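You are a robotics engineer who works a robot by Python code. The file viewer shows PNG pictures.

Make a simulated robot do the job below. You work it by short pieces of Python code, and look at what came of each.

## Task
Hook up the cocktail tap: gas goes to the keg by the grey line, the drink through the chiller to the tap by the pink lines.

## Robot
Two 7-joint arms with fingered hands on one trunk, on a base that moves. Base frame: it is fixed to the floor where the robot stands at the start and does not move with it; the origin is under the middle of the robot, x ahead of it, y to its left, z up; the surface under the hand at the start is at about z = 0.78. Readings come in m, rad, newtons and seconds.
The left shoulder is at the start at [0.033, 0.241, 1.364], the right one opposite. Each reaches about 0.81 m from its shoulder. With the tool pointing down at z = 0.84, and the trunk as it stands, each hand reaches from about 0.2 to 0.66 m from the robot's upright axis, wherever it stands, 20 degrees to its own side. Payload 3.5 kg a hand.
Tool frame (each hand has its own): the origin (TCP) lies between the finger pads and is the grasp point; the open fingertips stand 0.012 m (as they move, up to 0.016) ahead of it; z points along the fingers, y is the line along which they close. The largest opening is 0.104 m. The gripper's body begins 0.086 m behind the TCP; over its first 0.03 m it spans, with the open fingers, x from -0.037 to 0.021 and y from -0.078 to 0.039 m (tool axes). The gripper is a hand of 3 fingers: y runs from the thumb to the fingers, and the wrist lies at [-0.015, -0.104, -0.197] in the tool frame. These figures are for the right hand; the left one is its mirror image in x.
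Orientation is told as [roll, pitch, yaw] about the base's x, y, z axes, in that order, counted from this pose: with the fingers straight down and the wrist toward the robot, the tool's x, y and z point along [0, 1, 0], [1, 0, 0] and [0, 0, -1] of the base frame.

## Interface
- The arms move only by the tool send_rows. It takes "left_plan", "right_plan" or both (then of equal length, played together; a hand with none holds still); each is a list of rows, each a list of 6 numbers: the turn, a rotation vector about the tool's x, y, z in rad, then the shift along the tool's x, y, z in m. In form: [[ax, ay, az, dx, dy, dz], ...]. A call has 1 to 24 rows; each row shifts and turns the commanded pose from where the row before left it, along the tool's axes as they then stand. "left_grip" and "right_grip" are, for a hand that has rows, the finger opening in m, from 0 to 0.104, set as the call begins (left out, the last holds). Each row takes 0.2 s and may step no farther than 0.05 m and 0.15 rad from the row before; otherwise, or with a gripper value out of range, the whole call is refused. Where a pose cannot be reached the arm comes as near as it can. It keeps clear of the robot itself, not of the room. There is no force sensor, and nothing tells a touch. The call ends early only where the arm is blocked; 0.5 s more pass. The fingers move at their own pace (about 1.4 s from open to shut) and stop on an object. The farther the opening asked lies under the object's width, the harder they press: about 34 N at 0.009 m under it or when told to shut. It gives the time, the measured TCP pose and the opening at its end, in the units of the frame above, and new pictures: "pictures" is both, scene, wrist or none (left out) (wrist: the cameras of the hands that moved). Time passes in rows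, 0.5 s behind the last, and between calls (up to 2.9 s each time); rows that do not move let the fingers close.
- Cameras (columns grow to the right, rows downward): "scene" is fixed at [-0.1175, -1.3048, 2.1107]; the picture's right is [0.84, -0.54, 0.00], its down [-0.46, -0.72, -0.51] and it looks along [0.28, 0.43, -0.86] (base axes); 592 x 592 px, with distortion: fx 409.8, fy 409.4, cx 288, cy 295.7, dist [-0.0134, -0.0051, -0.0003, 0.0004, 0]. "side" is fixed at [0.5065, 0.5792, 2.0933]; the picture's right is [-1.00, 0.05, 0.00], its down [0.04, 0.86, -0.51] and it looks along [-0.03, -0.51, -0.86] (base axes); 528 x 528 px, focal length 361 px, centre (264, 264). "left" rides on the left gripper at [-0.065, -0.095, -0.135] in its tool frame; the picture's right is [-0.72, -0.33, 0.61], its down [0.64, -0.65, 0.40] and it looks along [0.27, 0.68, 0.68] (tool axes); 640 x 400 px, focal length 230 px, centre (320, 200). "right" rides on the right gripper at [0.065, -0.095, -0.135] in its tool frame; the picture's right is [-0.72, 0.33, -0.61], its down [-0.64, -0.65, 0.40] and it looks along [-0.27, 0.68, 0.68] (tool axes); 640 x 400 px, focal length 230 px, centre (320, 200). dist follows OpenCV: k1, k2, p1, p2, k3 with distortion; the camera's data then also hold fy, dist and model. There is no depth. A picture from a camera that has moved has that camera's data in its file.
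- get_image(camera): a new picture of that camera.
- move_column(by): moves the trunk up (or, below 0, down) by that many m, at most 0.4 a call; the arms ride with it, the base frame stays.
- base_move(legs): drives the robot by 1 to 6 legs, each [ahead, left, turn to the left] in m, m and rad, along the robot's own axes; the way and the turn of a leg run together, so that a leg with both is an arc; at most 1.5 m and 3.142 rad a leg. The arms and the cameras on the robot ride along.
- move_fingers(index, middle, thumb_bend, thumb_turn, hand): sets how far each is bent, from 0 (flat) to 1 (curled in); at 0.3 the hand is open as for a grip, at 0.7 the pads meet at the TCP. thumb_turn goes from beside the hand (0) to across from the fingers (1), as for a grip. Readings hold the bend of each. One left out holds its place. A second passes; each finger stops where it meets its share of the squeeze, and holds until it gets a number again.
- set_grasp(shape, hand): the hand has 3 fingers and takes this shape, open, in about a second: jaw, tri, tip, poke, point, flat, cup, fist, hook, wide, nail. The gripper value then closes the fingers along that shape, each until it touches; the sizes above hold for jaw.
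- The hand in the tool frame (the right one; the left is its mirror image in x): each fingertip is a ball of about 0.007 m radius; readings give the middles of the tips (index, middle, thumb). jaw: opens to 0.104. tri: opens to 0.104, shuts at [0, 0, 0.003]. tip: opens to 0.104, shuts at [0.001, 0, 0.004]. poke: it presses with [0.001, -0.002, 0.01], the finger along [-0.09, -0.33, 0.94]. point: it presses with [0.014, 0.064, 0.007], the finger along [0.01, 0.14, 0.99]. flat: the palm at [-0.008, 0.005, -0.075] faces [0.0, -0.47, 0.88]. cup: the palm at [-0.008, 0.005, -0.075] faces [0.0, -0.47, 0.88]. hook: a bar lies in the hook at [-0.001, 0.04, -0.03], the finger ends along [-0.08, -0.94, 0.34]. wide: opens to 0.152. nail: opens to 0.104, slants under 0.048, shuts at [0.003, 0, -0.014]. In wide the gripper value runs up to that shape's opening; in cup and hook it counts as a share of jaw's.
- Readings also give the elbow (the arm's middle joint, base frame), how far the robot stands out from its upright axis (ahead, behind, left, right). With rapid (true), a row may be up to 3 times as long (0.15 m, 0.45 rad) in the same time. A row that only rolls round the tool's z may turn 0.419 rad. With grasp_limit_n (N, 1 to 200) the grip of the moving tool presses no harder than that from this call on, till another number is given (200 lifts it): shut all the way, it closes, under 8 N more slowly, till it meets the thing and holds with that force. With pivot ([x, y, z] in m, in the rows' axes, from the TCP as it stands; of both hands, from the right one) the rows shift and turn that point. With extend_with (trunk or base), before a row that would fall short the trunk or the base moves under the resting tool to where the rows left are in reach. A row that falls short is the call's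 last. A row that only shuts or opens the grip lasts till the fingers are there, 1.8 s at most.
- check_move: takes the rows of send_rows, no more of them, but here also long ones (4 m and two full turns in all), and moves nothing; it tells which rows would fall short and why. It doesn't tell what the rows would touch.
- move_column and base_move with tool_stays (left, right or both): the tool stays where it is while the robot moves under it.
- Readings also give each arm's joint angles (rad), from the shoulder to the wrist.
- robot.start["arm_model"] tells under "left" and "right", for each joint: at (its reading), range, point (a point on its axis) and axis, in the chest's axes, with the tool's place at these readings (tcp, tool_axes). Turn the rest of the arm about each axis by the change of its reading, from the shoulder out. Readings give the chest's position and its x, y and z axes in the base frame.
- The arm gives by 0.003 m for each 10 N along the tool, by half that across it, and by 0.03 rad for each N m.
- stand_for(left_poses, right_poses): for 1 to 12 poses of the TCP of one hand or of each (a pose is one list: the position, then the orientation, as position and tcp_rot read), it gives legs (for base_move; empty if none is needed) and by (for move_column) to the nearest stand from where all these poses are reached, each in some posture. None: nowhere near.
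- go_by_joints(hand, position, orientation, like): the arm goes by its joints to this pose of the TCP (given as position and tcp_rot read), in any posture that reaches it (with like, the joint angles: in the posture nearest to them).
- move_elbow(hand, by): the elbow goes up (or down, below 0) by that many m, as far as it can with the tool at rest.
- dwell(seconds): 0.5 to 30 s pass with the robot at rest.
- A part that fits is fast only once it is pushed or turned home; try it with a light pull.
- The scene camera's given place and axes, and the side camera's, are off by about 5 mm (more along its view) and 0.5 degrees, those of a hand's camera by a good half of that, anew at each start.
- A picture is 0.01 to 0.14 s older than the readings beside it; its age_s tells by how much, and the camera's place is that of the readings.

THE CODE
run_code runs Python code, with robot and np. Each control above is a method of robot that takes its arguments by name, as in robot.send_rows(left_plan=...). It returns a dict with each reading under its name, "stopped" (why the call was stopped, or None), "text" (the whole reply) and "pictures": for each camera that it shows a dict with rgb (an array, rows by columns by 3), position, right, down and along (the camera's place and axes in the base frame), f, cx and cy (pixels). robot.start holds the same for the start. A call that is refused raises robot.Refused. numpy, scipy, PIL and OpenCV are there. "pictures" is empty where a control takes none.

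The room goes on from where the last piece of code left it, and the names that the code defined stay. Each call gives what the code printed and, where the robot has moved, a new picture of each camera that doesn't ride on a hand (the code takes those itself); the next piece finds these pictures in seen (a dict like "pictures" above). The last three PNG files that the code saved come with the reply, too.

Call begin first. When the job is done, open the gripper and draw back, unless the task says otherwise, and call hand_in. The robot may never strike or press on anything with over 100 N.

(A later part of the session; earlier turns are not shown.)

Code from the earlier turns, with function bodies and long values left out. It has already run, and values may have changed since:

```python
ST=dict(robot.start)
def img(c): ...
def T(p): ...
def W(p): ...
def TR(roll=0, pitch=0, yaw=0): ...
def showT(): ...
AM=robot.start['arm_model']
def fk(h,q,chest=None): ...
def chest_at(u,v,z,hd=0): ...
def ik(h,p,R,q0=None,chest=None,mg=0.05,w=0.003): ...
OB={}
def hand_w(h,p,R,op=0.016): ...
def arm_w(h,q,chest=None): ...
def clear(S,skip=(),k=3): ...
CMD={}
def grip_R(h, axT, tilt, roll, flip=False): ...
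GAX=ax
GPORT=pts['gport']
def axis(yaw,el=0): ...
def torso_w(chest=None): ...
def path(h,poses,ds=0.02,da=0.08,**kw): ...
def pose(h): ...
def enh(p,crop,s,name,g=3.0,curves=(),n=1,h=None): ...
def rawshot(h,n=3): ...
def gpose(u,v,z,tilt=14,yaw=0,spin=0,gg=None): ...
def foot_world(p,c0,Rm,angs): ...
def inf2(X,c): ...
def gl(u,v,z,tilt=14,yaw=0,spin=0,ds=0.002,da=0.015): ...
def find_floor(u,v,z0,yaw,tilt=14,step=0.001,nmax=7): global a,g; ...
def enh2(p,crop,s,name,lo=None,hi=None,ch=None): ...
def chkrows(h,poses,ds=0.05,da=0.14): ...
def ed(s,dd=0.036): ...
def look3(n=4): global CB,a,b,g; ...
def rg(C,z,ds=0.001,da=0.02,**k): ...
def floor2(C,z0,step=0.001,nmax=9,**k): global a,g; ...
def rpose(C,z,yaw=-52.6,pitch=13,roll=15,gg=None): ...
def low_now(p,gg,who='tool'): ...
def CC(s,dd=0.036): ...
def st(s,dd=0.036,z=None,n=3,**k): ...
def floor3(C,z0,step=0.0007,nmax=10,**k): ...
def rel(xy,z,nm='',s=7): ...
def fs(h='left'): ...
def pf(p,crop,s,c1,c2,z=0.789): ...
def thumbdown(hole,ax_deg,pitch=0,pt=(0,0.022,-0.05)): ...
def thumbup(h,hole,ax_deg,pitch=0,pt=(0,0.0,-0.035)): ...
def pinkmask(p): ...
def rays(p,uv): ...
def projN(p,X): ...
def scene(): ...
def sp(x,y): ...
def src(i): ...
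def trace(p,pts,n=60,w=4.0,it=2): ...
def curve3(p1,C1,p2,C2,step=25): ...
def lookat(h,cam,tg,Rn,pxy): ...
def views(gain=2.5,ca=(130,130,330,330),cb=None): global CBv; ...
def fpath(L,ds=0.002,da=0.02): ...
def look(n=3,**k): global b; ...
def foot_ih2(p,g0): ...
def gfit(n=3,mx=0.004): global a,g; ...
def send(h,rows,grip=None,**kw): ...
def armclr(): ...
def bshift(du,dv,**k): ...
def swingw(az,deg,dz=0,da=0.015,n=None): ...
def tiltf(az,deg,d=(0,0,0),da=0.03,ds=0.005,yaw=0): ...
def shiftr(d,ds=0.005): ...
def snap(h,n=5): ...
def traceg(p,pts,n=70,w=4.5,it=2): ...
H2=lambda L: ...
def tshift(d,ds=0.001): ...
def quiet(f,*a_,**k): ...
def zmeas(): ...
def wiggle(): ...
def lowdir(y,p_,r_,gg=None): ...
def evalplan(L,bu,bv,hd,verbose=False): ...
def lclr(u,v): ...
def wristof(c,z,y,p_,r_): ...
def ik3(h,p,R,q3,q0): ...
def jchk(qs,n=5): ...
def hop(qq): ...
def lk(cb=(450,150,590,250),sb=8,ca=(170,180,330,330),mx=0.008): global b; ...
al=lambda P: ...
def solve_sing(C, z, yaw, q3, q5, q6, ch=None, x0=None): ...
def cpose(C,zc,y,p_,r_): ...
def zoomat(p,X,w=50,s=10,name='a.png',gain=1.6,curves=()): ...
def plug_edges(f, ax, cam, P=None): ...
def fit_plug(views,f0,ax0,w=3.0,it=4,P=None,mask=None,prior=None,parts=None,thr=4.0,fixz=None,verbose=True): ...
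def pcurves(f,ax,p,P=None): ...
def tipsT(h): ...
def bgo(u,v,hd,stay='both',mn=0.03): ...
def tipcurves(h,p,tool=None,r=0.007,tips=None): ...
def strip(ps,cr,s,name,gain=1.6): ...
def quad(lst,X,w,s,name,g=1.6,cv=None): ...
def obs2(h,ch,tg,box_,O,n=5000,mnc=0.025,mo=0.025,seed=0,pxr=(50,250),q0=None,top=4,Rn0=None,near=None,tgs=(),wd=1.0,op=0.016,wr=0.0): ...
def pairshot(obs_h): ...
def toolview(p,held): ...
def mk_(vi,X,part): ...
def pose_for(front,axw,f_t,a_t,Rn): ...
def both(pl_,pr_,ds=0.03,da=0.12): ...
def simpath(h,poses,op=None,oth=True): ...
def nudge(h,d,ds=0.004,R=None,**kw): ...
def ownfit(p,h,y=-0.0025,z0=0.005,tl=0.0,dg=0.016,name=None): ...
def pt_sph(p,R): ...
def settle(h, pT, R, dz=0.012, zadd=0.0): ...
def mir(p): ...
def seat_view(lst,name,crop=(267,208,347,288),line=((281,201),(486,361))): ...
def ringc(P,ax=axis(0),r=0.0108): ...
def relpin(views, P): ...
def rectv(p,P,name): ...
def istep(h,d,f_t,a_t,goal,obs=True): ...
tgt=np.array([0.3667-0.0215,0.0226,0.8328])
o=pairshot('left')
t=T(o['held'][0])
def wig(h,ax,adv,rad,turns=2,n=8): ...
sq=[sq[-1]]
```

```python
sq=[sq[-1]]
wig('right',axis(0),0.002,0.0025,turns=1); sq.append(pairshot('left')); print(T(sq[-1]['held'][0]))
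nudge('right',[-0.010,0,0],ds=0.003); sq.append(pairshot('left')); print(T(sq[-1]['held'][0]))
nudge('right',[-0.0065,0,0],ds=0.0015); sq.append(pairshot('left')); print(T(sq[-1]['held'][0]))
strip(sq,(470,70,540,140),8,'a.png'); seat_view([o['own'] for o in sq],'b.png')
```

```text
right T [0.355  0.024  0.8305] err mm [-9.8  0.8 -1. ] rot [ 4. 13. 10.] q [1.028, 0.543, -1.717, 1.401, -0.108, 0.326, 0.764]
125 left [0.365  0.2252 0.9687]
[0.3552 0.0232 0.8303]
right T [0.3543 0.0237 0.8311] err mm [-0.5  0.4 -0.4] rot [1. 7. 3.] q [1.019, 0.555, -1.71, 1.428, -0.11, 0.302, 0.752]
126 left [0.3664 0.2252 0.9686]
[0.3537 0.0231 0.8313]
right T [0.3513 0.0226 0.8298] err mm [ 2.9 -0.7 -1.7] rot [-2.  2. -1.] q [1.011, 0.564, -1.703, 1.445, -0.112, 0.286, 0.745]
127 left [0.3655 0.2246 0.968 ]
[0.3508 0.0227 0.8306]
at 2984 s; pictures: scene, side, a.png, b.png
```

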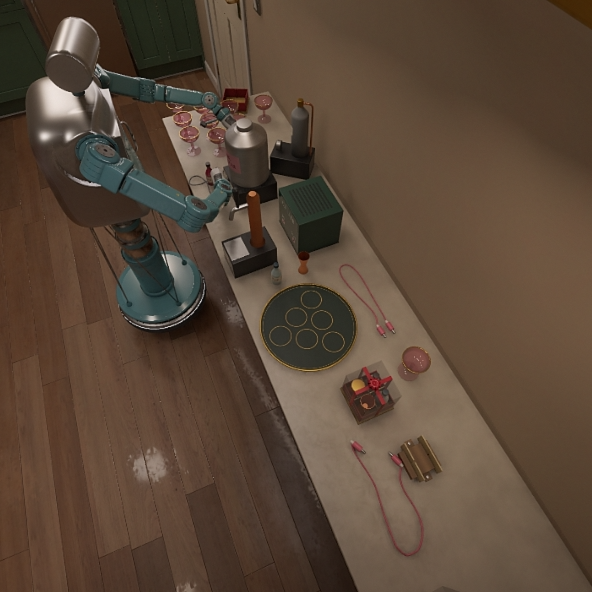

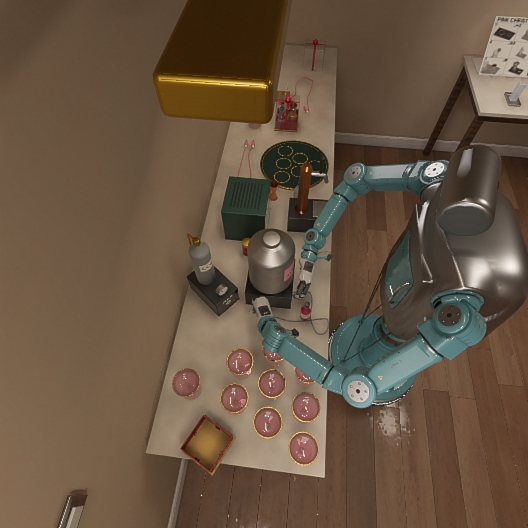

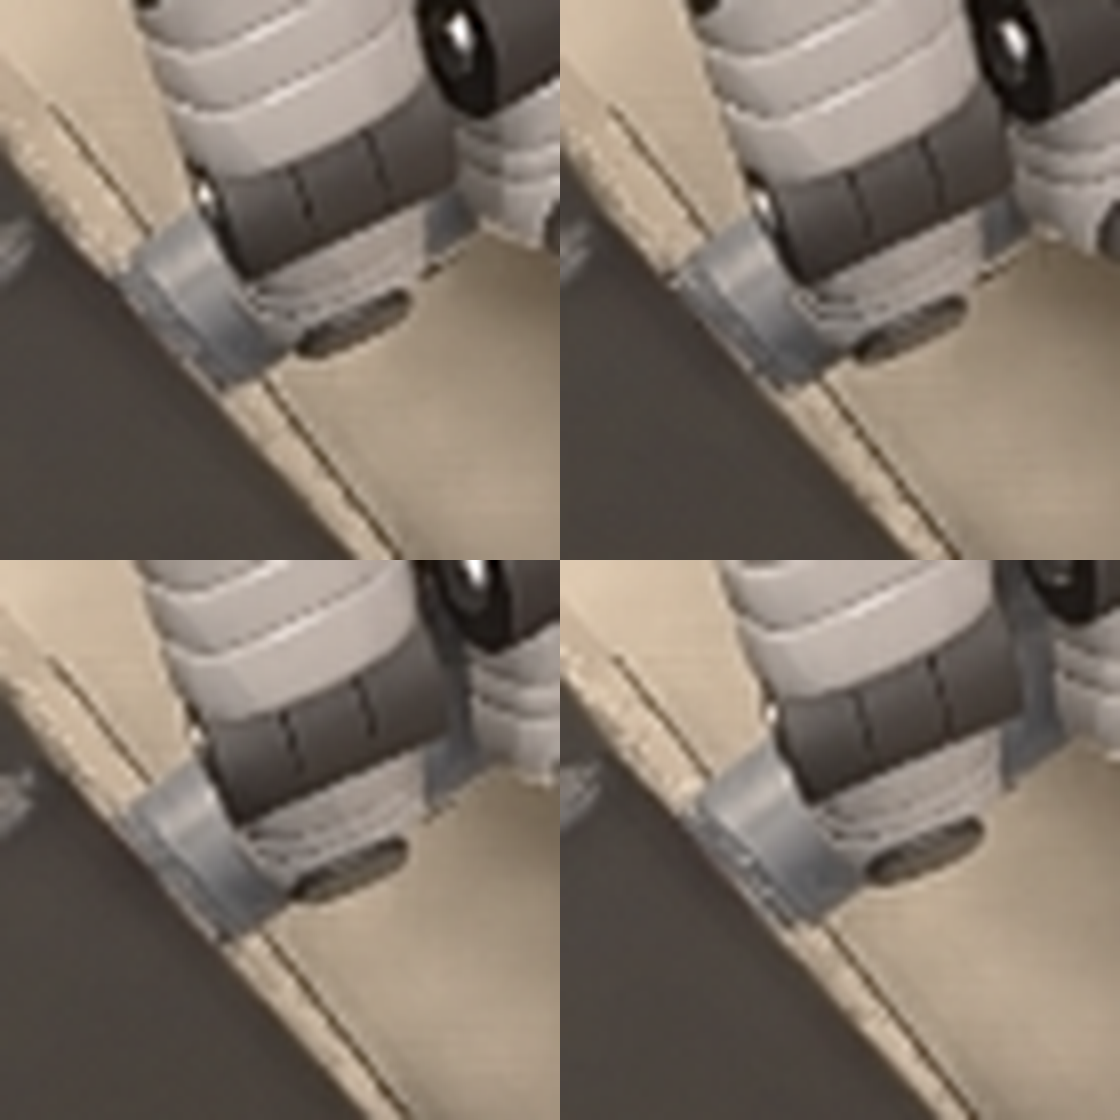

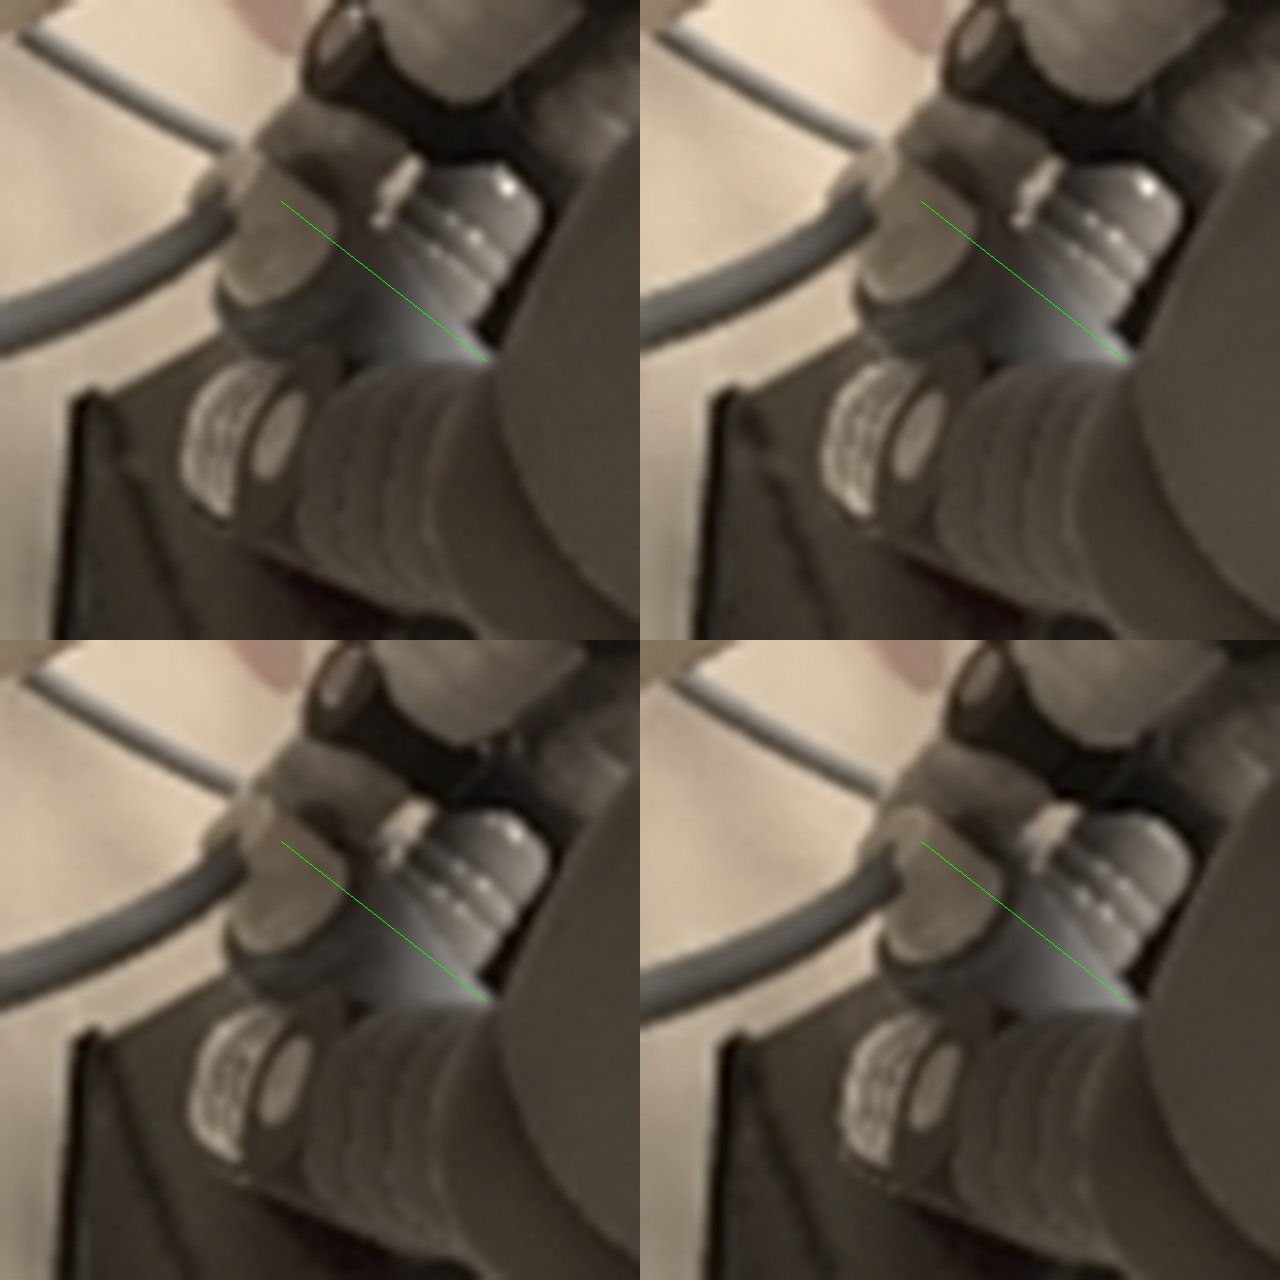

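```python
sq=[sq[-2],sq[-1]]
nudge('right',[0.0028,0,0],ds=0.0015)
send('right',[[0]*6],grip=0.026); sq.append(pairshot('left')); print(T(sq[-1]['held'][0]))
strip(sq,(475,95,515,135),14,'a.png')
```

```text
right T [0.3516 0.0229 0.8299] err mm [ 0.5 -0.3 -1.6] rot [-2.  4.  2.] q [1.014, 0.559, -1.707, 1.44, -0.112, 0.291, 0.749]
128 left [0.3656 0.2253 0.9678]
[0.3504 0.0238 0.8319]
at 2986 s; pictures: scene, side, a.png
```

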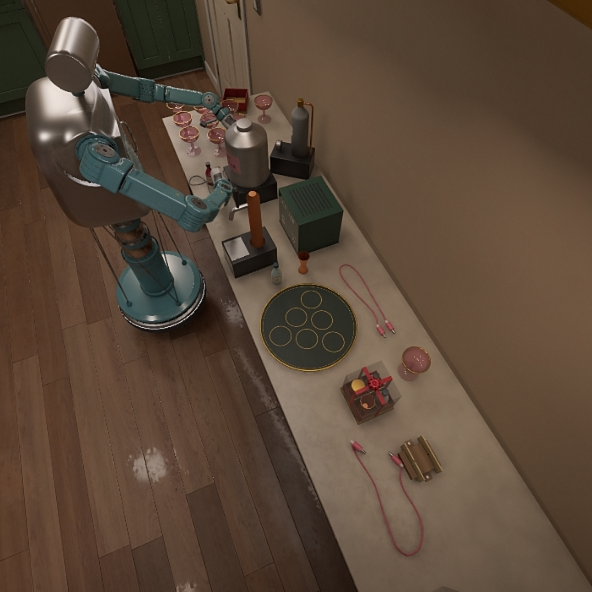

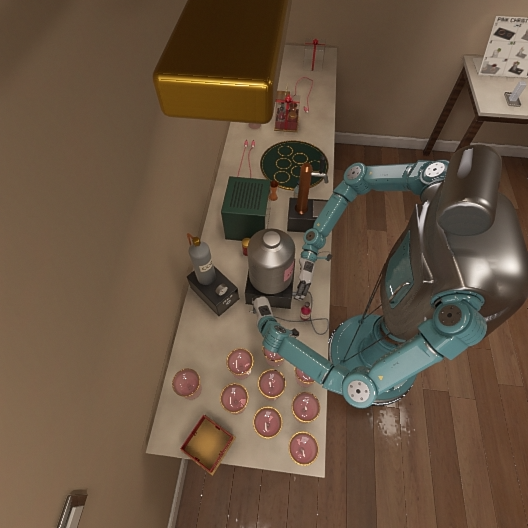

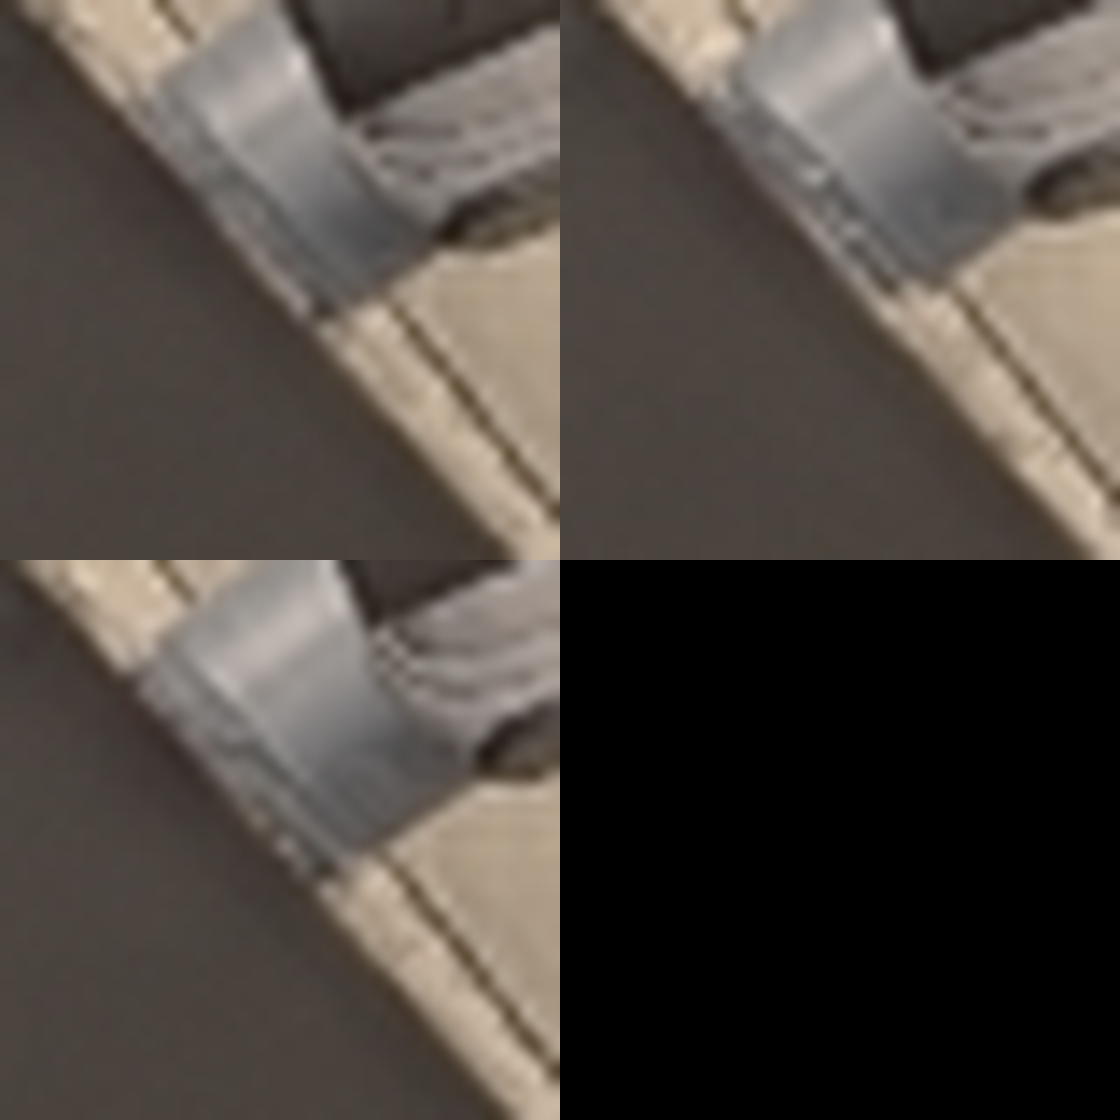

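```python
nudge('right',[0.0015,0,0])
send('right',[[0]*6],grip=0.0,grasp_limit_n=6); send('right',[[0]*6],grip=0.0,grasp_limit_n=15)
nudge('right',[0.008,0,0],ds=0.002); nudge('right',[-0.0065,0,0],ds=0.003)
send('right',[[0]*6],grip=0.034)
up=-T(CMD['right'][1][:,2]); p0=T(CMD['right'][0]); Rr=CMD['right'][1]
P_=[(p0+0.02*up+[-0.003,0,0],Rr),(p0+0.05*up+[-0.03,-0.005,0],Rr)]
print(simpath('right',P_,op=0.034)); path('right',P_,ds=0.008)
o=snap('left'); r_=snap('right')
enh(o,(440,40,600,160),7,'a.png',g=1.5); enh(r_,(0,0,640,400),2,'b.png',g=1.6); fs('left')
```

```text
right T [0.3507 0.0236 0.8334] err mm [-1.9  0.3  1.9] rot [-1.  6.  4.] q [1.018, 0.56, -1.709, 1.44, -0.11, 0.295, 0.75]
right T [0.3527 0.0248 0.8317] err mm [-7.9  1.6  0.2] rot [2. 8. 7.] q [1.025, 0.546, -1.716, 1.414, -0.11, 0.316, 0.759]
right T [0.3521 0.0239 0.8328] err mm [-2.1  0.7  1.3] rot [0. 6. 5.] q [1.019, 0.557, -1.71, 1.436, -0.112, 0.295, 0.752]
sim right ikerr 0.0000 [(0.006, 'h:kegb'), (0.0186, 'h:bottle'), (0.0227, 'h:keg'), (0.0292, 'a:spout')] other 0.135 q [ 1.05  0.62 -1.72  1.53 -0.11  0.26  0.76]
sim right ikerr 0.0000 [(0.0269, 'h:bottle'), (0.0276, 'h:kegb'), (0.0305, 'a:spout'), (0.0437, 'h:keg')] other 0.156 q [ 1.06  0.76 -1.74  1.76 -0.12  0.18  0.76]
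(np.float64(1.1468321876018053e-05), 0.006, 0.13540149274908445)
right T [ 0.3076 -0.0054  0.8716] err mm [-1.9  0.2 -1.3] rot [-1.  2.  1.] q [1.066, 0.764, -1.749, 1.766, -0.12, 0.175, 0.766]
129 left [0.3657 0.2253 0.9678]
130 right [ 0.2036 -0.1479  0.9237]
tri 0.0104 [0.65, 0.66, 0.64, 1.0] [[-0.009, 0.012, 0.0051], [0.0093, 0.0126, 0.0039], [-0.001, -0.0172, 0.0032]]
at 2996 s; pictures: scene, side, a.png, b.png
```

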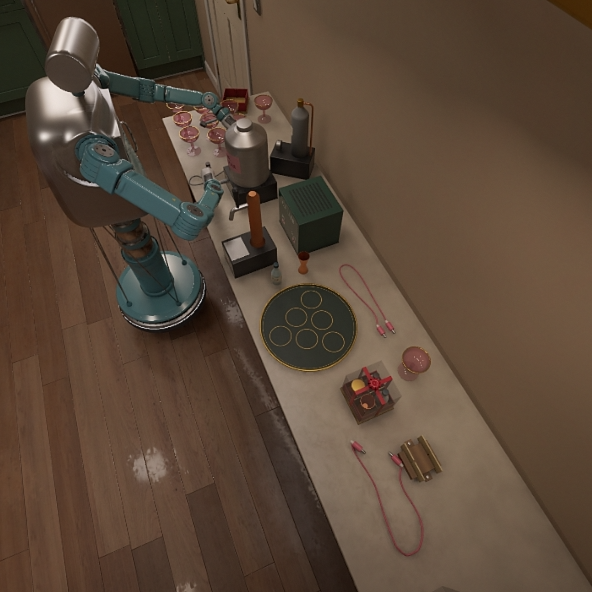

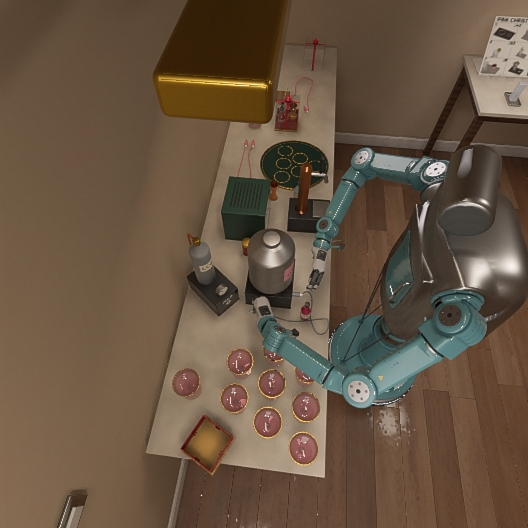

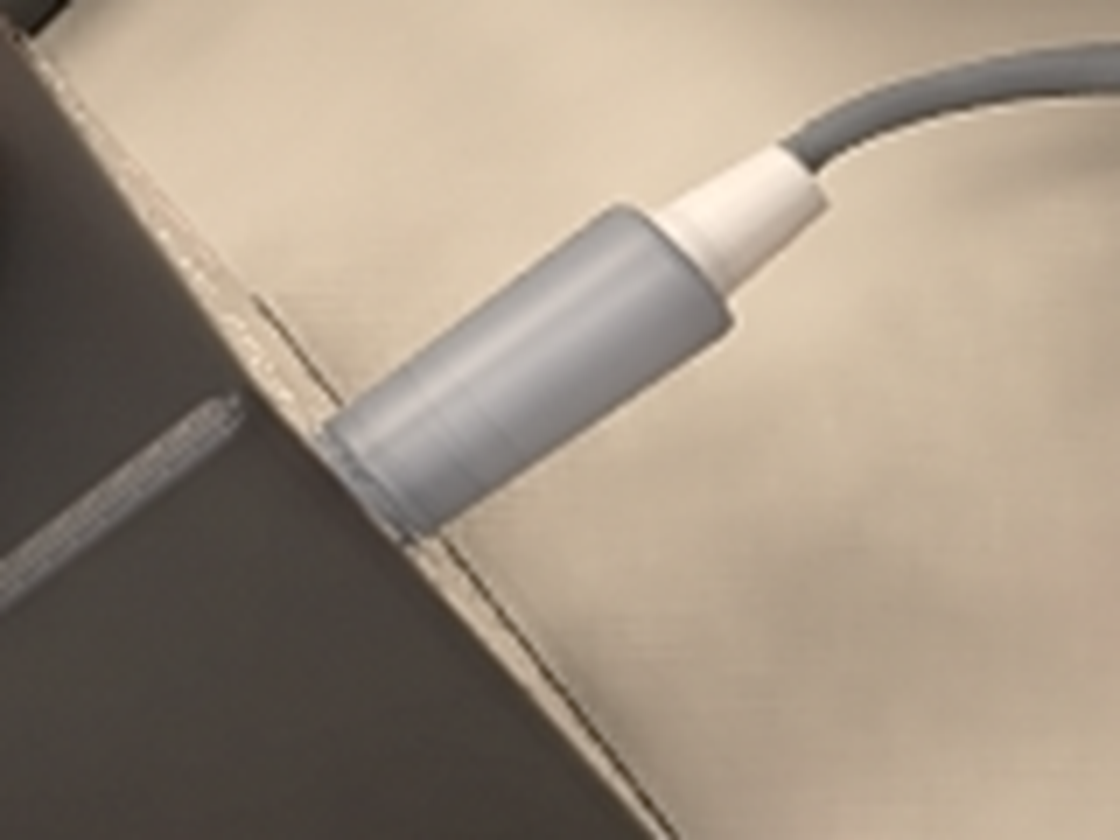

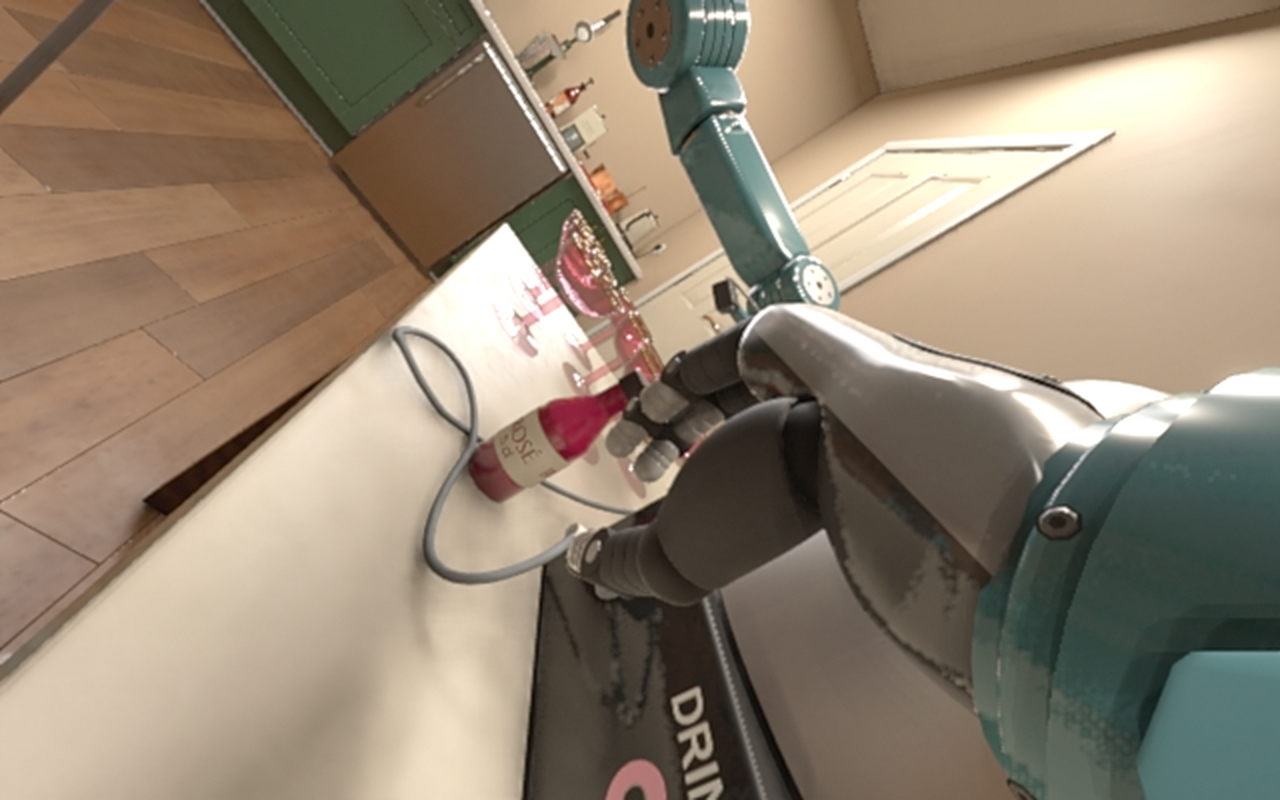

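```python
OB['plugB']=('b',np.array([0.352,0.0225,0.83]),np.array([0.022,0.009,0.009]),0.0)
Pg=np.array(GPORT); Ag=np.array(GAX)
def port_pose(h,P,A,tl,rl,gap,dg=0.017):
    R_=grip_R(h,A,tl,rl); return P-(gap+dg)*A-T(R_@[0,-0.0025,0.003]),R_
for rl in (0,10,20,30,40):
    o=[]
    for tl,gap in ((-3,0.03),(-3,0.007),(15,0.0)):
        p_,R_=port_pose('left',Pg,Ag,tl,rl,gap,0.017 if tl<5 else 0.021); H_=hand_w('left',W(p_),R_,0.016 if tl<5 else 0.026); o.append(clear(H_,k=2))
    print(rl,o)
res=[]
for rl in (10,25):
  for hd in (-45,-35,-22,-10):
    for u in (-0.04,-0.01):
      for v in (0.17,0.27,0.37):
        for cz in (1.19,1.26):
          ch=chest_at(u,v,cz,hd); ok=True; qs=[]; cs=[]
          for tl,gap in ((-3,0.007),(15,-0.01)):
            p_,R_=port_pose('left',Pg,Ag,tl,rl,gap); q,e=ik('left',W(p_),R_,np.array(ST['left_joint angles']),ch,mg=0.1)
            if e>0.001 or q[3]<0.5: ok=False; break
            qs.append(q); cs.append(clear(arm_w('left',q,ch))[0])
          if ok and min(cs)[0]>0.02: print(rl,hd,u,v,cz,qs[0].round(2),min(cs),clear(torso_w(ch))[0])
```

```text
0 [[(0.0063, 'kegb'), (0.0161, 'gauge')], [(-0.0033, 'gauge'), (-0.0013, 'gasb')], [(0.0035, 'gasb'), (0.0058, 'kegb')]]
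10 [[(0.0129, 'kegb'), (0.0156, 'gauge')], [(-0.0059, 'gauge'), (-0.0006, 'gasb')], [(0.0035, 'gasb'), (0.0114, 'kegb')]]
20 [[(0.0169, 'gauge'), (0.0205, 'kegb')], [(-0.0042, 'gauge'), (0.0004, 'gasb')], [(0.0035, 'gasb'), (0.0161, 'gauge')]]
30 [[(0.0221, 'gauge'), (0.0235, 'gasb')], [(0.0009, 'gasb'), (0.0032, 'gauge')], [(0.0035, 'gasb'), (0.0153, 'gauge')]]
40 [[(0.0239, 'gasb'), (0.0286, 'gauge')], [(0.0013, 'gasb'), (0.0059, 'gauge')], [(0.0035, 'gasb'), (0.0143, 'gauge')]]
10 -45 -0.04 0.17 1.19 [ 0.99  0.87 -0.78  0.81  1.93 -1.57 -1.71] (0.0501, 'gauge') (0.078, 'table')
10 -45 -0.01 0.17 1.19 [ 0.87  0.97 -0.76  1.07  1.98 -1.46 -1.6 ] (0.0501, 'gauge') (0.0526, 'table')
10 -45 -0.01 0.17 1.26 [ 0.89  0.74 -0.79  0.64  1.9  -1.48 -1.86] (0.0502, 'gauge') (0.1048, 'table')
10 -45 -0.01 0.27 1.19 [ 1.08  0.69 -0.84  0.82  1.86 -1.46 -1.56] (0.0502, 'gauge') (0.0526, 'table')
10 -35 -0.01 0.17 1.19 [ 1.11  0.64 -0.88  0.79  1.85 -1.56 -1.66] (0.0501, 'gauge') (0.0551, 'table')
25 -45 -0.01 0.17 1.19 [ 0.87  0.84 -0.63  0.74  2.09 -1.66 -1.83] (0.0431, 'g0') (0.0526, 'table')
at 2996 s; pictures: none, as the robot has not moved
```

```python
import inspect,time
sc=img('scene'); sd=img('side')
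zoomat(sc,(0.5,-0.05,0.83),110,4,'a.png',gain=1.3)
zoomat(sd,(0.5,-0.05,0.83),130,4,'b.png',gain=1.3)
pl=rawshot('left',3); pr=rawshot('right',3)
strip([pl,pr],(0,0,640,400),1.3,'c.png')
print(showT() if callable(showT) else None)
```

```text
a.png (148, 76, 368, 296) 4
b.png (130, 143, 390, 403) 4
left T [0.4943 0.1306 0.8876] rpy [ 10.5 -21.1 -69.5] open 0.0104 q [0.827, 0.559, -0.911, 1.274, 1.628, -0.661, -1.103] elb [0.1658 0.4043 1.0743]
right T [ 0.3078 -0.0054  0.8716] rpy [-16.8 -30.1  90.1] open 0.0304 q [1.066, 0.764, -1.749, 1.766, -0.12, 0.176, 0.766] elb [ 0.145  -0.4041  1.1234]
base (array([-0.0877,  0.0298]), -0.026999999999999996) chest [-0.0568  0.0295  1.2629] t 2995.6
None
at 2996 s; pictures: a.png, b.png, c.png
```

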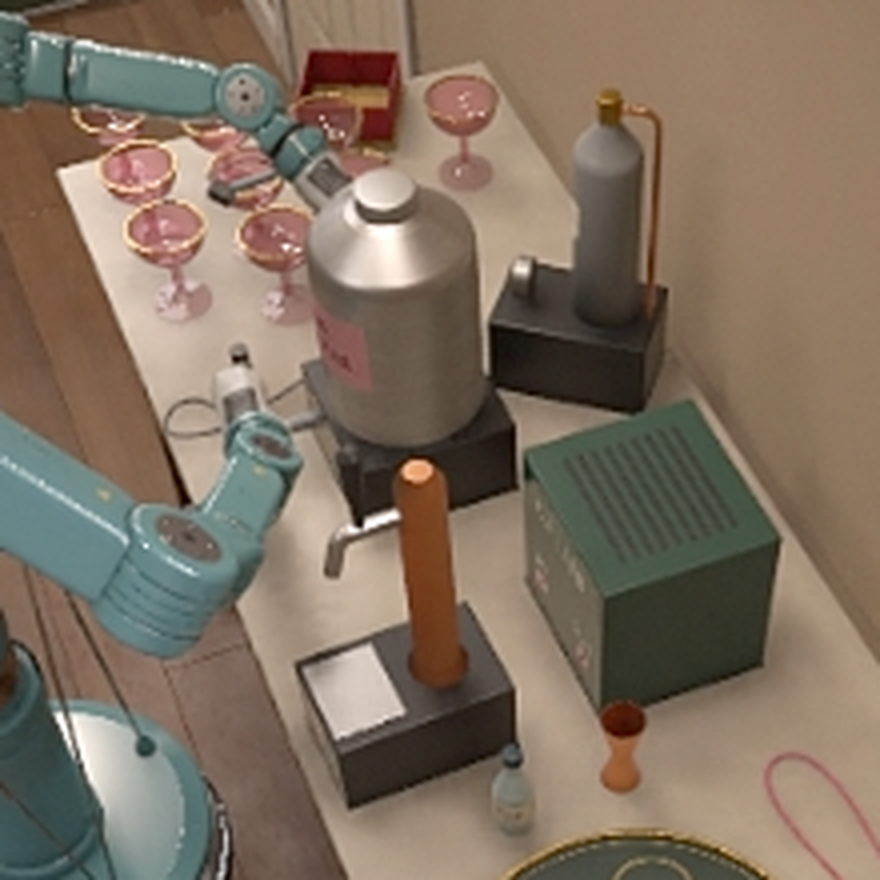

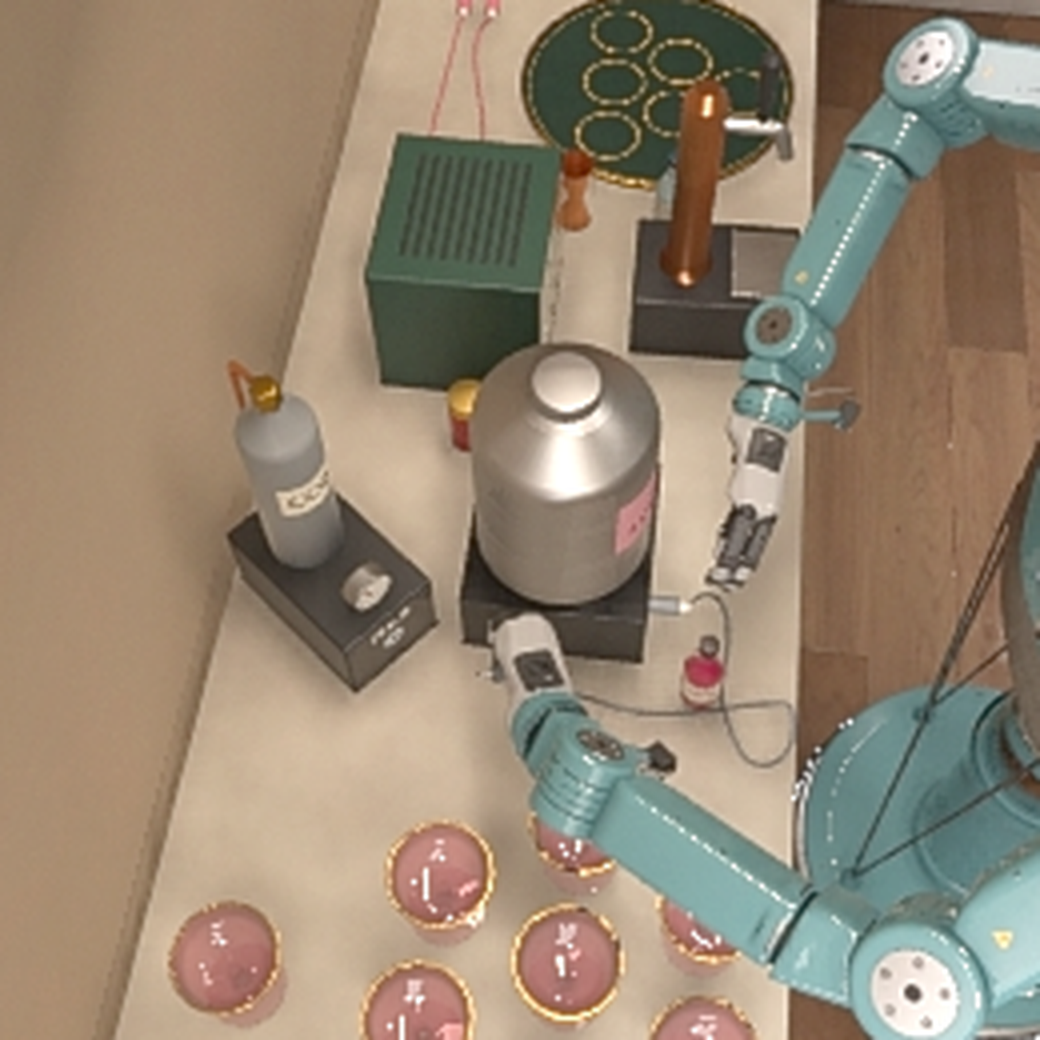

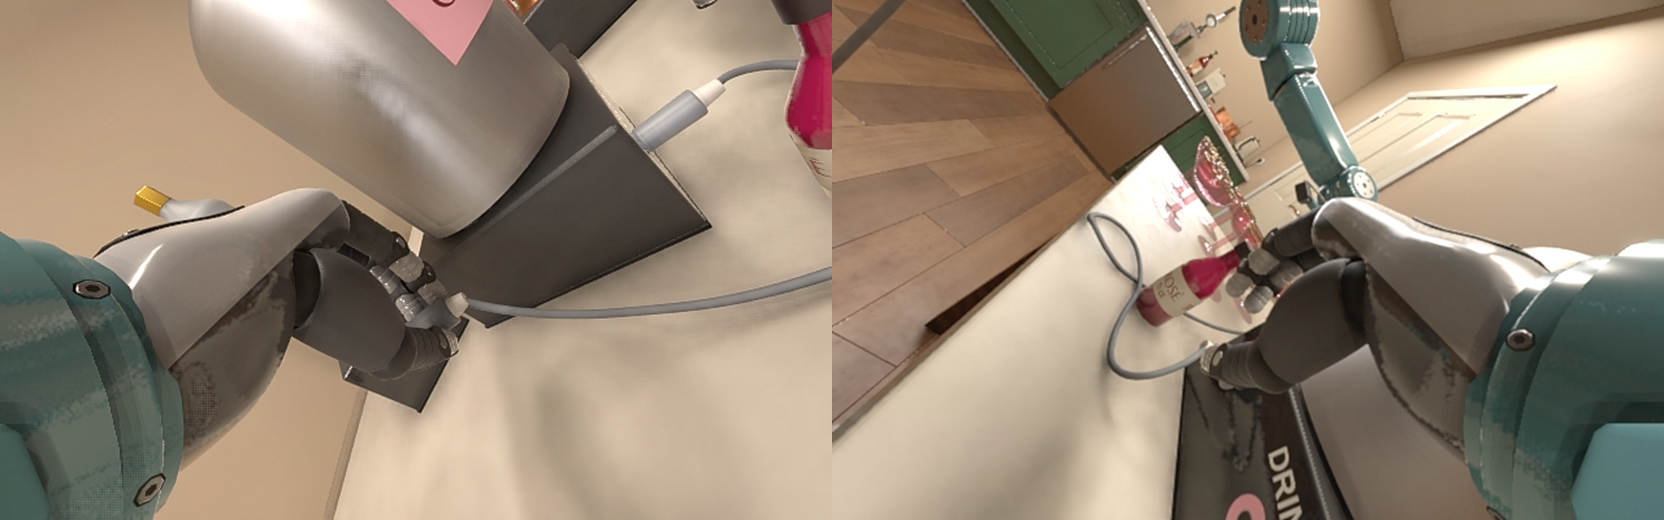

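```python
print(Pg,Ag,OB['gauge'],OB['bottle'],OB['kegb'])
print(np.array(AM['left']['range']).round(2).tolist())
```

```text
[0.6135 0.0868 0.8296] [ 0.7834 -0.6215  0.    ] ('c', array([0.6372, 0.0672, 0.8485]), 0.022, 0.0685) ('c', array([0.312 , 0.086 , 0.8375]), 0.02, 0.057499999999999996) ('b', array([ 0.464 , -0.0265,  0.8275]), array([0.09  , 0.0875, 0.0475]), 0.0)
[[-1.15, 2.97], [-0.4, 2.57], [-2.57, 2.57], [0.03, 2.51], [-2.86, 2.86], [-2.01, 2.01], [-3.0, 3.0]]
at 2996 s; pictures: none, as the robot has not moved
```

```python
t0=time.time()
wl=np.array([0.015,-0.104,-0.197])
for tl_,rl_ in [(-3,30),(8,20),(8,10),(15,0),(15,10),(15,25)]:
    gap=0.0 if tl_>=15 else 0.007
    p_,R_=port_pose('left',Pg,Ag,tl_,rl_,gap,dg=0.017 if tl_<15 else 0.019)
    print('tilt',tl_,'roll',rl_,'hand',clear(hand_w('left',W(p_),R_,0.012),k=2),'wrist',T(W(p_)+R_@wl).round(3))
    for hd in (-15,-25,-35,-45):
        o=[]
        for v in (0.0,0.1,0.2):
            for cz in (1.19,):
                ch=chest_at(-0.02,v,cz,hd); sh=fk('left',[0]*7,ch)[2][1]
                d=np.linalg.norm(W(p_)+R_@wl-sh)
                q,e=ik('left',W(p_),R_,[1.2,0.4,-1.2,0.8,1.6,-0.6,-1.5],ch,mg=0.1)
                o.append('v%.1f d%.3f e%.3f c%.3f'%(v,d,e,clear(arm_w('left',q,ch))[0][0]))
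        print('  hd',hd,' | '.join(o))
print(time.time()-t0)
for hd in (-15,-25,-35,-45):
    print(hd,[clear(np.vstack([torso_w(chest_at(u_,0.1,1.19,hd)),[[*W([u_,0.1,0.1]),0.243]]]))[0] for u_ in (-0.02,0,0.02,0.04)])
```

```text
tilt -3 roll 30 hand [(0.0007, 'gasb'), (0.0032, 'gauge')] wrist [0.731 0.233 0.951]
  hd -15 v0.0 d0.662 e0.061 c0.070 | v0.1 d0.667 e0.064 c0.071 | v0.2 d0.686 e0.078 c0.064
  hd -25 v0.0 d0.631 e0.037 c0.059 | v0.1 d0.632 e0.037 c0.063 | v0.2 d0.648 e0.049 c0.066
  hd -35 v0.0 d0.607 e0.019 c0.056 | v0.1 d0.602 e0.015 c0.057 | v0.2 d0.614 e0.024 c0.060
  hd -45 v0.0 d0.591 e0.009 c0.055 | v0.1 d0.580 e0.000 c0.046 | v0.2 d0.586 e0.003 c0.049
tilt 8 roll 20 hand [(0.0055, 'gasb'), (0.0129, 'gauge')] wrist [0.686 0.238 0.983]
  hd -15 v0.0 d0.610 e0.020 c0.071 | v0.1 d0.614 e0.023 c0.074 | v0.2 d0.634 e0.038 c0.074
  hd -25 v0.0 d0.578 e0.000 c0.065 | v0.1 d0.578 e0.000 c0.065 | v0.2 d0.595 e0.009 c0.069
  hd -35 v0.0 d0.555 e0.000 c0.065 | v0.1 d0.549 e0.000 c0.065 | v0.2 d0.561 e0.000 c0.063
  hd -45 v0.0 d0.540 e0.000 c0.065 | v0.1 d0.526 e0.000 c0.065 | v0.2 d0.532 e0.000 c0.065
tilt 8 roll 10 hand [(0.0055, 'gasb'), (0.0115, 'gauge')] wrist [0.668 0.215 1.009]
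  hd -15 v0.0 d0.584 e0.001 c0.062 | v0.1 d0.592 e0.007 c0.064 | v0.2 d0.616 e0.025 c0.074
  hd -25 v0.0 d0.551 e0.000 c0.062 | v0.1 d0.555 e0.000 c0.062 | v0.2 d0.577 e0.000 c0.062
  hd -35 v0.0 d0.526 e0.000 c0.062 | v0.1 d0.524 e0.000 c0.062 | v0.2 d0.540 e0.000 c0.062
  hd -45 v0.0 d0.509 e0.000 c0.062 | v0.1 d0.500 e0.000 c0.062 | v0.2 d0.510 e0.000 c0.062
tilt 15 roll 0 hand [(0.0015, 'gasb'), (0.0082, 'kegb')] wrist [0.633 0.201 1.027]
  hd -15 v0.0 d0.544 e0.000 c0.060 | v0.1 d0.556 e0.000 c0.060 | v0.2 d0.584 e0.001 c0.061
  hd -25 v0.0 d0.511 e0.000 c0.060 | v0.1 d0.518 e0.000 c0.060 | v0.2 d0.544 e0.000 c0.060
  hd -35 v0.0 d0.485 e0.000 c0.060 | v0.1 d0.485 e0.000 c0.060 | v0.2 d0.506 e0.000 c0.060
  hd -45 v0.0 d0.467 e0.000 c0.060 | v0.1 d0.460 e0.000 c0.060 | v0.2 d0.475 e0.000 c0.060
tilt 15 roll 10 hand [(0.0015, 'gasb'), (0.0121, 'gauge')] wrist [0.653 0.227 1.006]
  hd -15 v0.0 d0.570 e0.000 c0.068 | v0.1 d0.576 e0.000 c0.068 | v0.2 d0.600 e0.013 c0.074
  hd -25 v0.0 d0.538 e0.000 c0.068 | v0.1 d0.540 e0.000 c0.068 | v0.2 d0.560 e0.000 c0.068
  hd -35 v0.0 d0.514 e0.000 c0.068 | v0.1 d0.509 e0.000 c0.068 | v0.2 d0.525 e0.000 c0.068
  hd -45 v0.0 d0.498 e0.000 c0.068 | v0.1 d0.486 e0.000 c0.068 | v0.2 d0.495 e0.000 c0.068
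tilt 15 roll 25 hand [(0.0015, 'gasb'), (0.0115, 'gauge')] wrist [0.678 0.259 0.965]
  hd -15 v0.0 d0.609 e0.020 c0.063 | v0.1 d0.610 e0.021 c0.058 | v0.2 d0.627 e0.033 c0.055
  hd -25 v0.0 d0.580 e0.000 c0.057 | v0.1 d0.576 e0.000 c0.051 | v0.2 d0.589 e0.005 c0.055
  hd -35 v0.0 d0.558 e0.000 c0.055 | v0.1 d0.548 e0.000 c0.048 | v0.2 d0.556 e0.000 c0.045
  hd -45 v0.0 d0.544 e0.000 c0.067 | v0.1 d0.528 e0.000 c0.059 | v0.2 d0.529 e0.000 c0.050
10.05895471572876
-15 [(0.0783, 'table'), (0.0612, 'table'), (0.045, 'table'), (0.0302, 'table')]
-25 [(0.0693, 'table'), (0.0526, 'table'), (0.0371, 'table'), (0.0232, 'table')]
-35 [(0.0634, 'table'), (0.0471, 'table'), (0.0321, 'table'), (0.019, 'table')]
-45 [(0.0609, 'table'), (0.0447, 'table'), (0.0299, 'table'), (0.0172, 'table')]
at 2996 s; pictures: none, as the robot has not moved
```

```python
pR,RR_=pose('right'); pR=T(pR)
Ps=[(pR+[-0.03,0.0,0.04],RR_),(pR+[-0.07,0.03,0.12],RR_),(np.array([0.22,0.02,1.08]),TR(-10,-35,70))]
print(simpath('right',Ps))
```

```text
sim right ikerr 0.0000 [(0.0396, 'a:spout'), (0.045, 'h:bottle'), (0.0565, 'h:plugB'), (0.0675, 'h:kegb')] other 0.184 q [ 1.15  0.85 -1.81  1.99 -0.11  0.05  0.79]
sim right ikerr 0.0000 [(0.0464, 'a:spout'), (0.0674, 'h:bottle'), (0.102, 'h:plugB'), (0.1031, 'h:keg')] other 0.183 q [ 1.38  0.85 -1.91  2.3   0.01 -0.22  0.84]
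sim right ikerr 0.0293 [(0.0581, 'a:spout'), (0.1371, 'h:keg'), (0.1379, 'h:bottle'), (0.1419, 'a:tower')] other 0.195 q [ 1.38  0.92 -1.71  2.51  0.12 -0.49  1.03]
(np.float64(0.02926356317006217), 0.0396, 0.182697277342723)
at 2996 s; pictures: none, as the robot has not moved
```

```python
Ps=[(pR+[-0.02,0.0,0.04],RR_),(np.array([0.28,0.0,1.0]),RR_)]
print(simpath('right',Ps))
path('right',Ps,ds=0.02)
ch=chest_at(0.0,0.08,1.21,-22)
for h in ('left','right'):
    p_,R_=pose(h); q,e=ik(h,p_,R_,None,ch); print(h,q.round(2),e,clear(arm_w(h,q,ch)))
for tl_,rl_ in [(15,35),(15,45)]:
    R_=grip_R('left',axis(0),tl_,rl_); d_=T(R_@[0,0,1.]); n_=np.array([0,np.sin(np.radians(rl_)),np.cos(np.radians(rl_))])
    p_=np.array([0.533,0.061,0.875])+0.0087*n_-T(R_@[0,-0.0025,0.001])
    q,e=ik('left',W(p_),R_,None,ch,mg=0.1); print(p_,q.round(2),e,clear(arm_w('left',q,ch)),clear(hand_w('left',W(p_),R_,0.012),k=4))
```

```text
sim right ikerr 0.0000 [(0.0369, 'a:spout'), (0.0441, 'h:bottle'), (0.0538, 'h:plugB'), (0.0629, 'h:kegb')] other 0.180 q [ 1.17  0.84 -1.81  1.95 -0.11  0.08  0.8 ]
sim right ikerr 0.0000 [(0.0317, 'a:spout'), (0.0793, 'h:bottle'), (0.0825, 'h:keg'), (0.1031, 'h:kegb')] other 0.185 q [ 1.52  0.88 -1.97  2.19  0.02 -0.04  0.91]
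(np.float64(2.6616898142218204e-05), 0.0317, 0.1800481195298542)
right T [0.2813 0.0011 1.0028] err mm [1.3 1.1 2.8] rot [0. 0. 0.] q [1.539, 0.88, -1.981, 2.192, 0.023, -0.047, 0.923]
left [-0.06  0.75 -0.04  2.2   0.99 -0.82 -0.47] 0.0001469282925265114 [(0.0325, 'g5'), (0.0529, 'g2'), (0.0601, 'g1')]
right [ 1.83  0.7  -2.09  2.33  0.06  0.05  0.99] 3.137149548219317e-05 [(0.0462, 'spout'), (0.1115, 'keg'), (0.1274, 'tower')]
[0.5327 0.0645 0.8844] [ 0.34  0.87 -0.49  1.78  1.91 -0.55 -1.36] 7.710572701256499e-05 [(0.0388, 'g0'), (0.0412, 'g1'), (0.0441, 'g3')] [(-0.0006, 'g1'), (-0.0003, 'keg'), (0.0051, 'kegb'), (0.0327, 'kegn')]
[0.5327 0.0661 0.8836] [ 0.19  0.66 -0.23  1.68  2.04 -0.74 -1.61] 8.58165987676162e-05 [(0.0001, 'g0'), (0.0038, 'g1'), (0.0043, 'g3')] [(-0.0237, 'g1'), (0.0033, 'g0'), (0.0046, 'kegb'), (0.0065, 'keg')]
at 2998 s; pictures: scene, side
```

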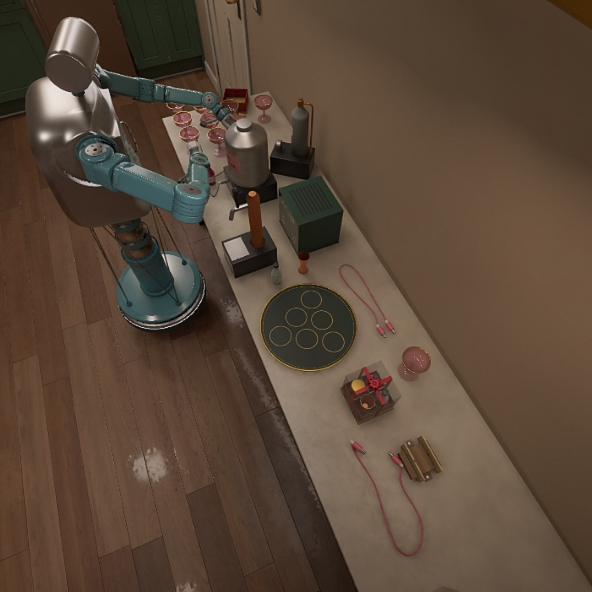

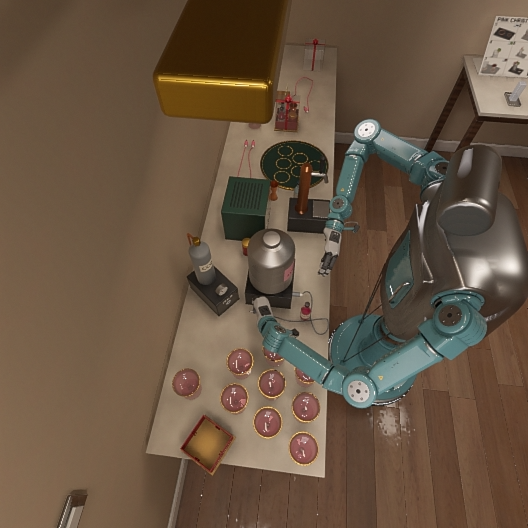

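```python
pL,RL_=pose('left'); pL=T(pL)
Ps=[(np.array([0.52,0.15,0.93]),TR(8,-18,-65))]
print(simpath('left',Ps)); path('left',Ps,ds=0.012)
bgo(-0.01,0.09,-22)
showT()
```

```text
sim left ikerr 0.0000 [(0.0509, 'h:keg'), (0.0518, 'h:g1'), (0.0649, 'h:kegb'), (0.0848, 'a:g1')] other 0.193 q [ 0.96  0.58 -0.94  1.26  1.56 -0.75 -0.91]
(np.float64(1.534658854900166e-05), 0.0509, 0.19255421517366686)
left T [0.5225 0.151  0.9309] err mm [2.5 1.  0.9] rot [-3.  4. -2.] q [0.977, 0.581, -0.962, 1.243, 1.593, -0.738, -0.918]
[(0.1149, 'table'), 'left', array([ 0.21,  1.03, -0.42,  2.02,  1.01, -0.61, -0.2 ]), np.float64(0.0002), (0.1103, 'g1'), 'right', array([ 1.63,  0.69, -2.09,  2.16, -0.02,  0.15,  0.92]), np.float64(0.0), (0.0608, 'spout')]
None
base [-0.0129  0.0926] -21.9 None
left T [0.5189 0.1544 0.9327] rpy [  7.8 -17.5 -64.9] open 0.0105 q [0.471, 1.183, -0.78, 2.009, 0.941, -0.457, 0.016] elb [0.2904 0.5211 1.1436]
right T [0.2806 0.0031 1.0044] rpy [-16.3 -30.4  90.1] open 0.0304 q [1.637, 0.679, -2.087, 2.147, 0.021, 0.166, 0.899] elb [ 0.1144 -0.4025  1.2398]
base (array([-0.0129,  0.0926]), -0.383) chest [0.0175 0.0771 1.2625] t 3006.1
at 3006 s; pictures: scene, side
```

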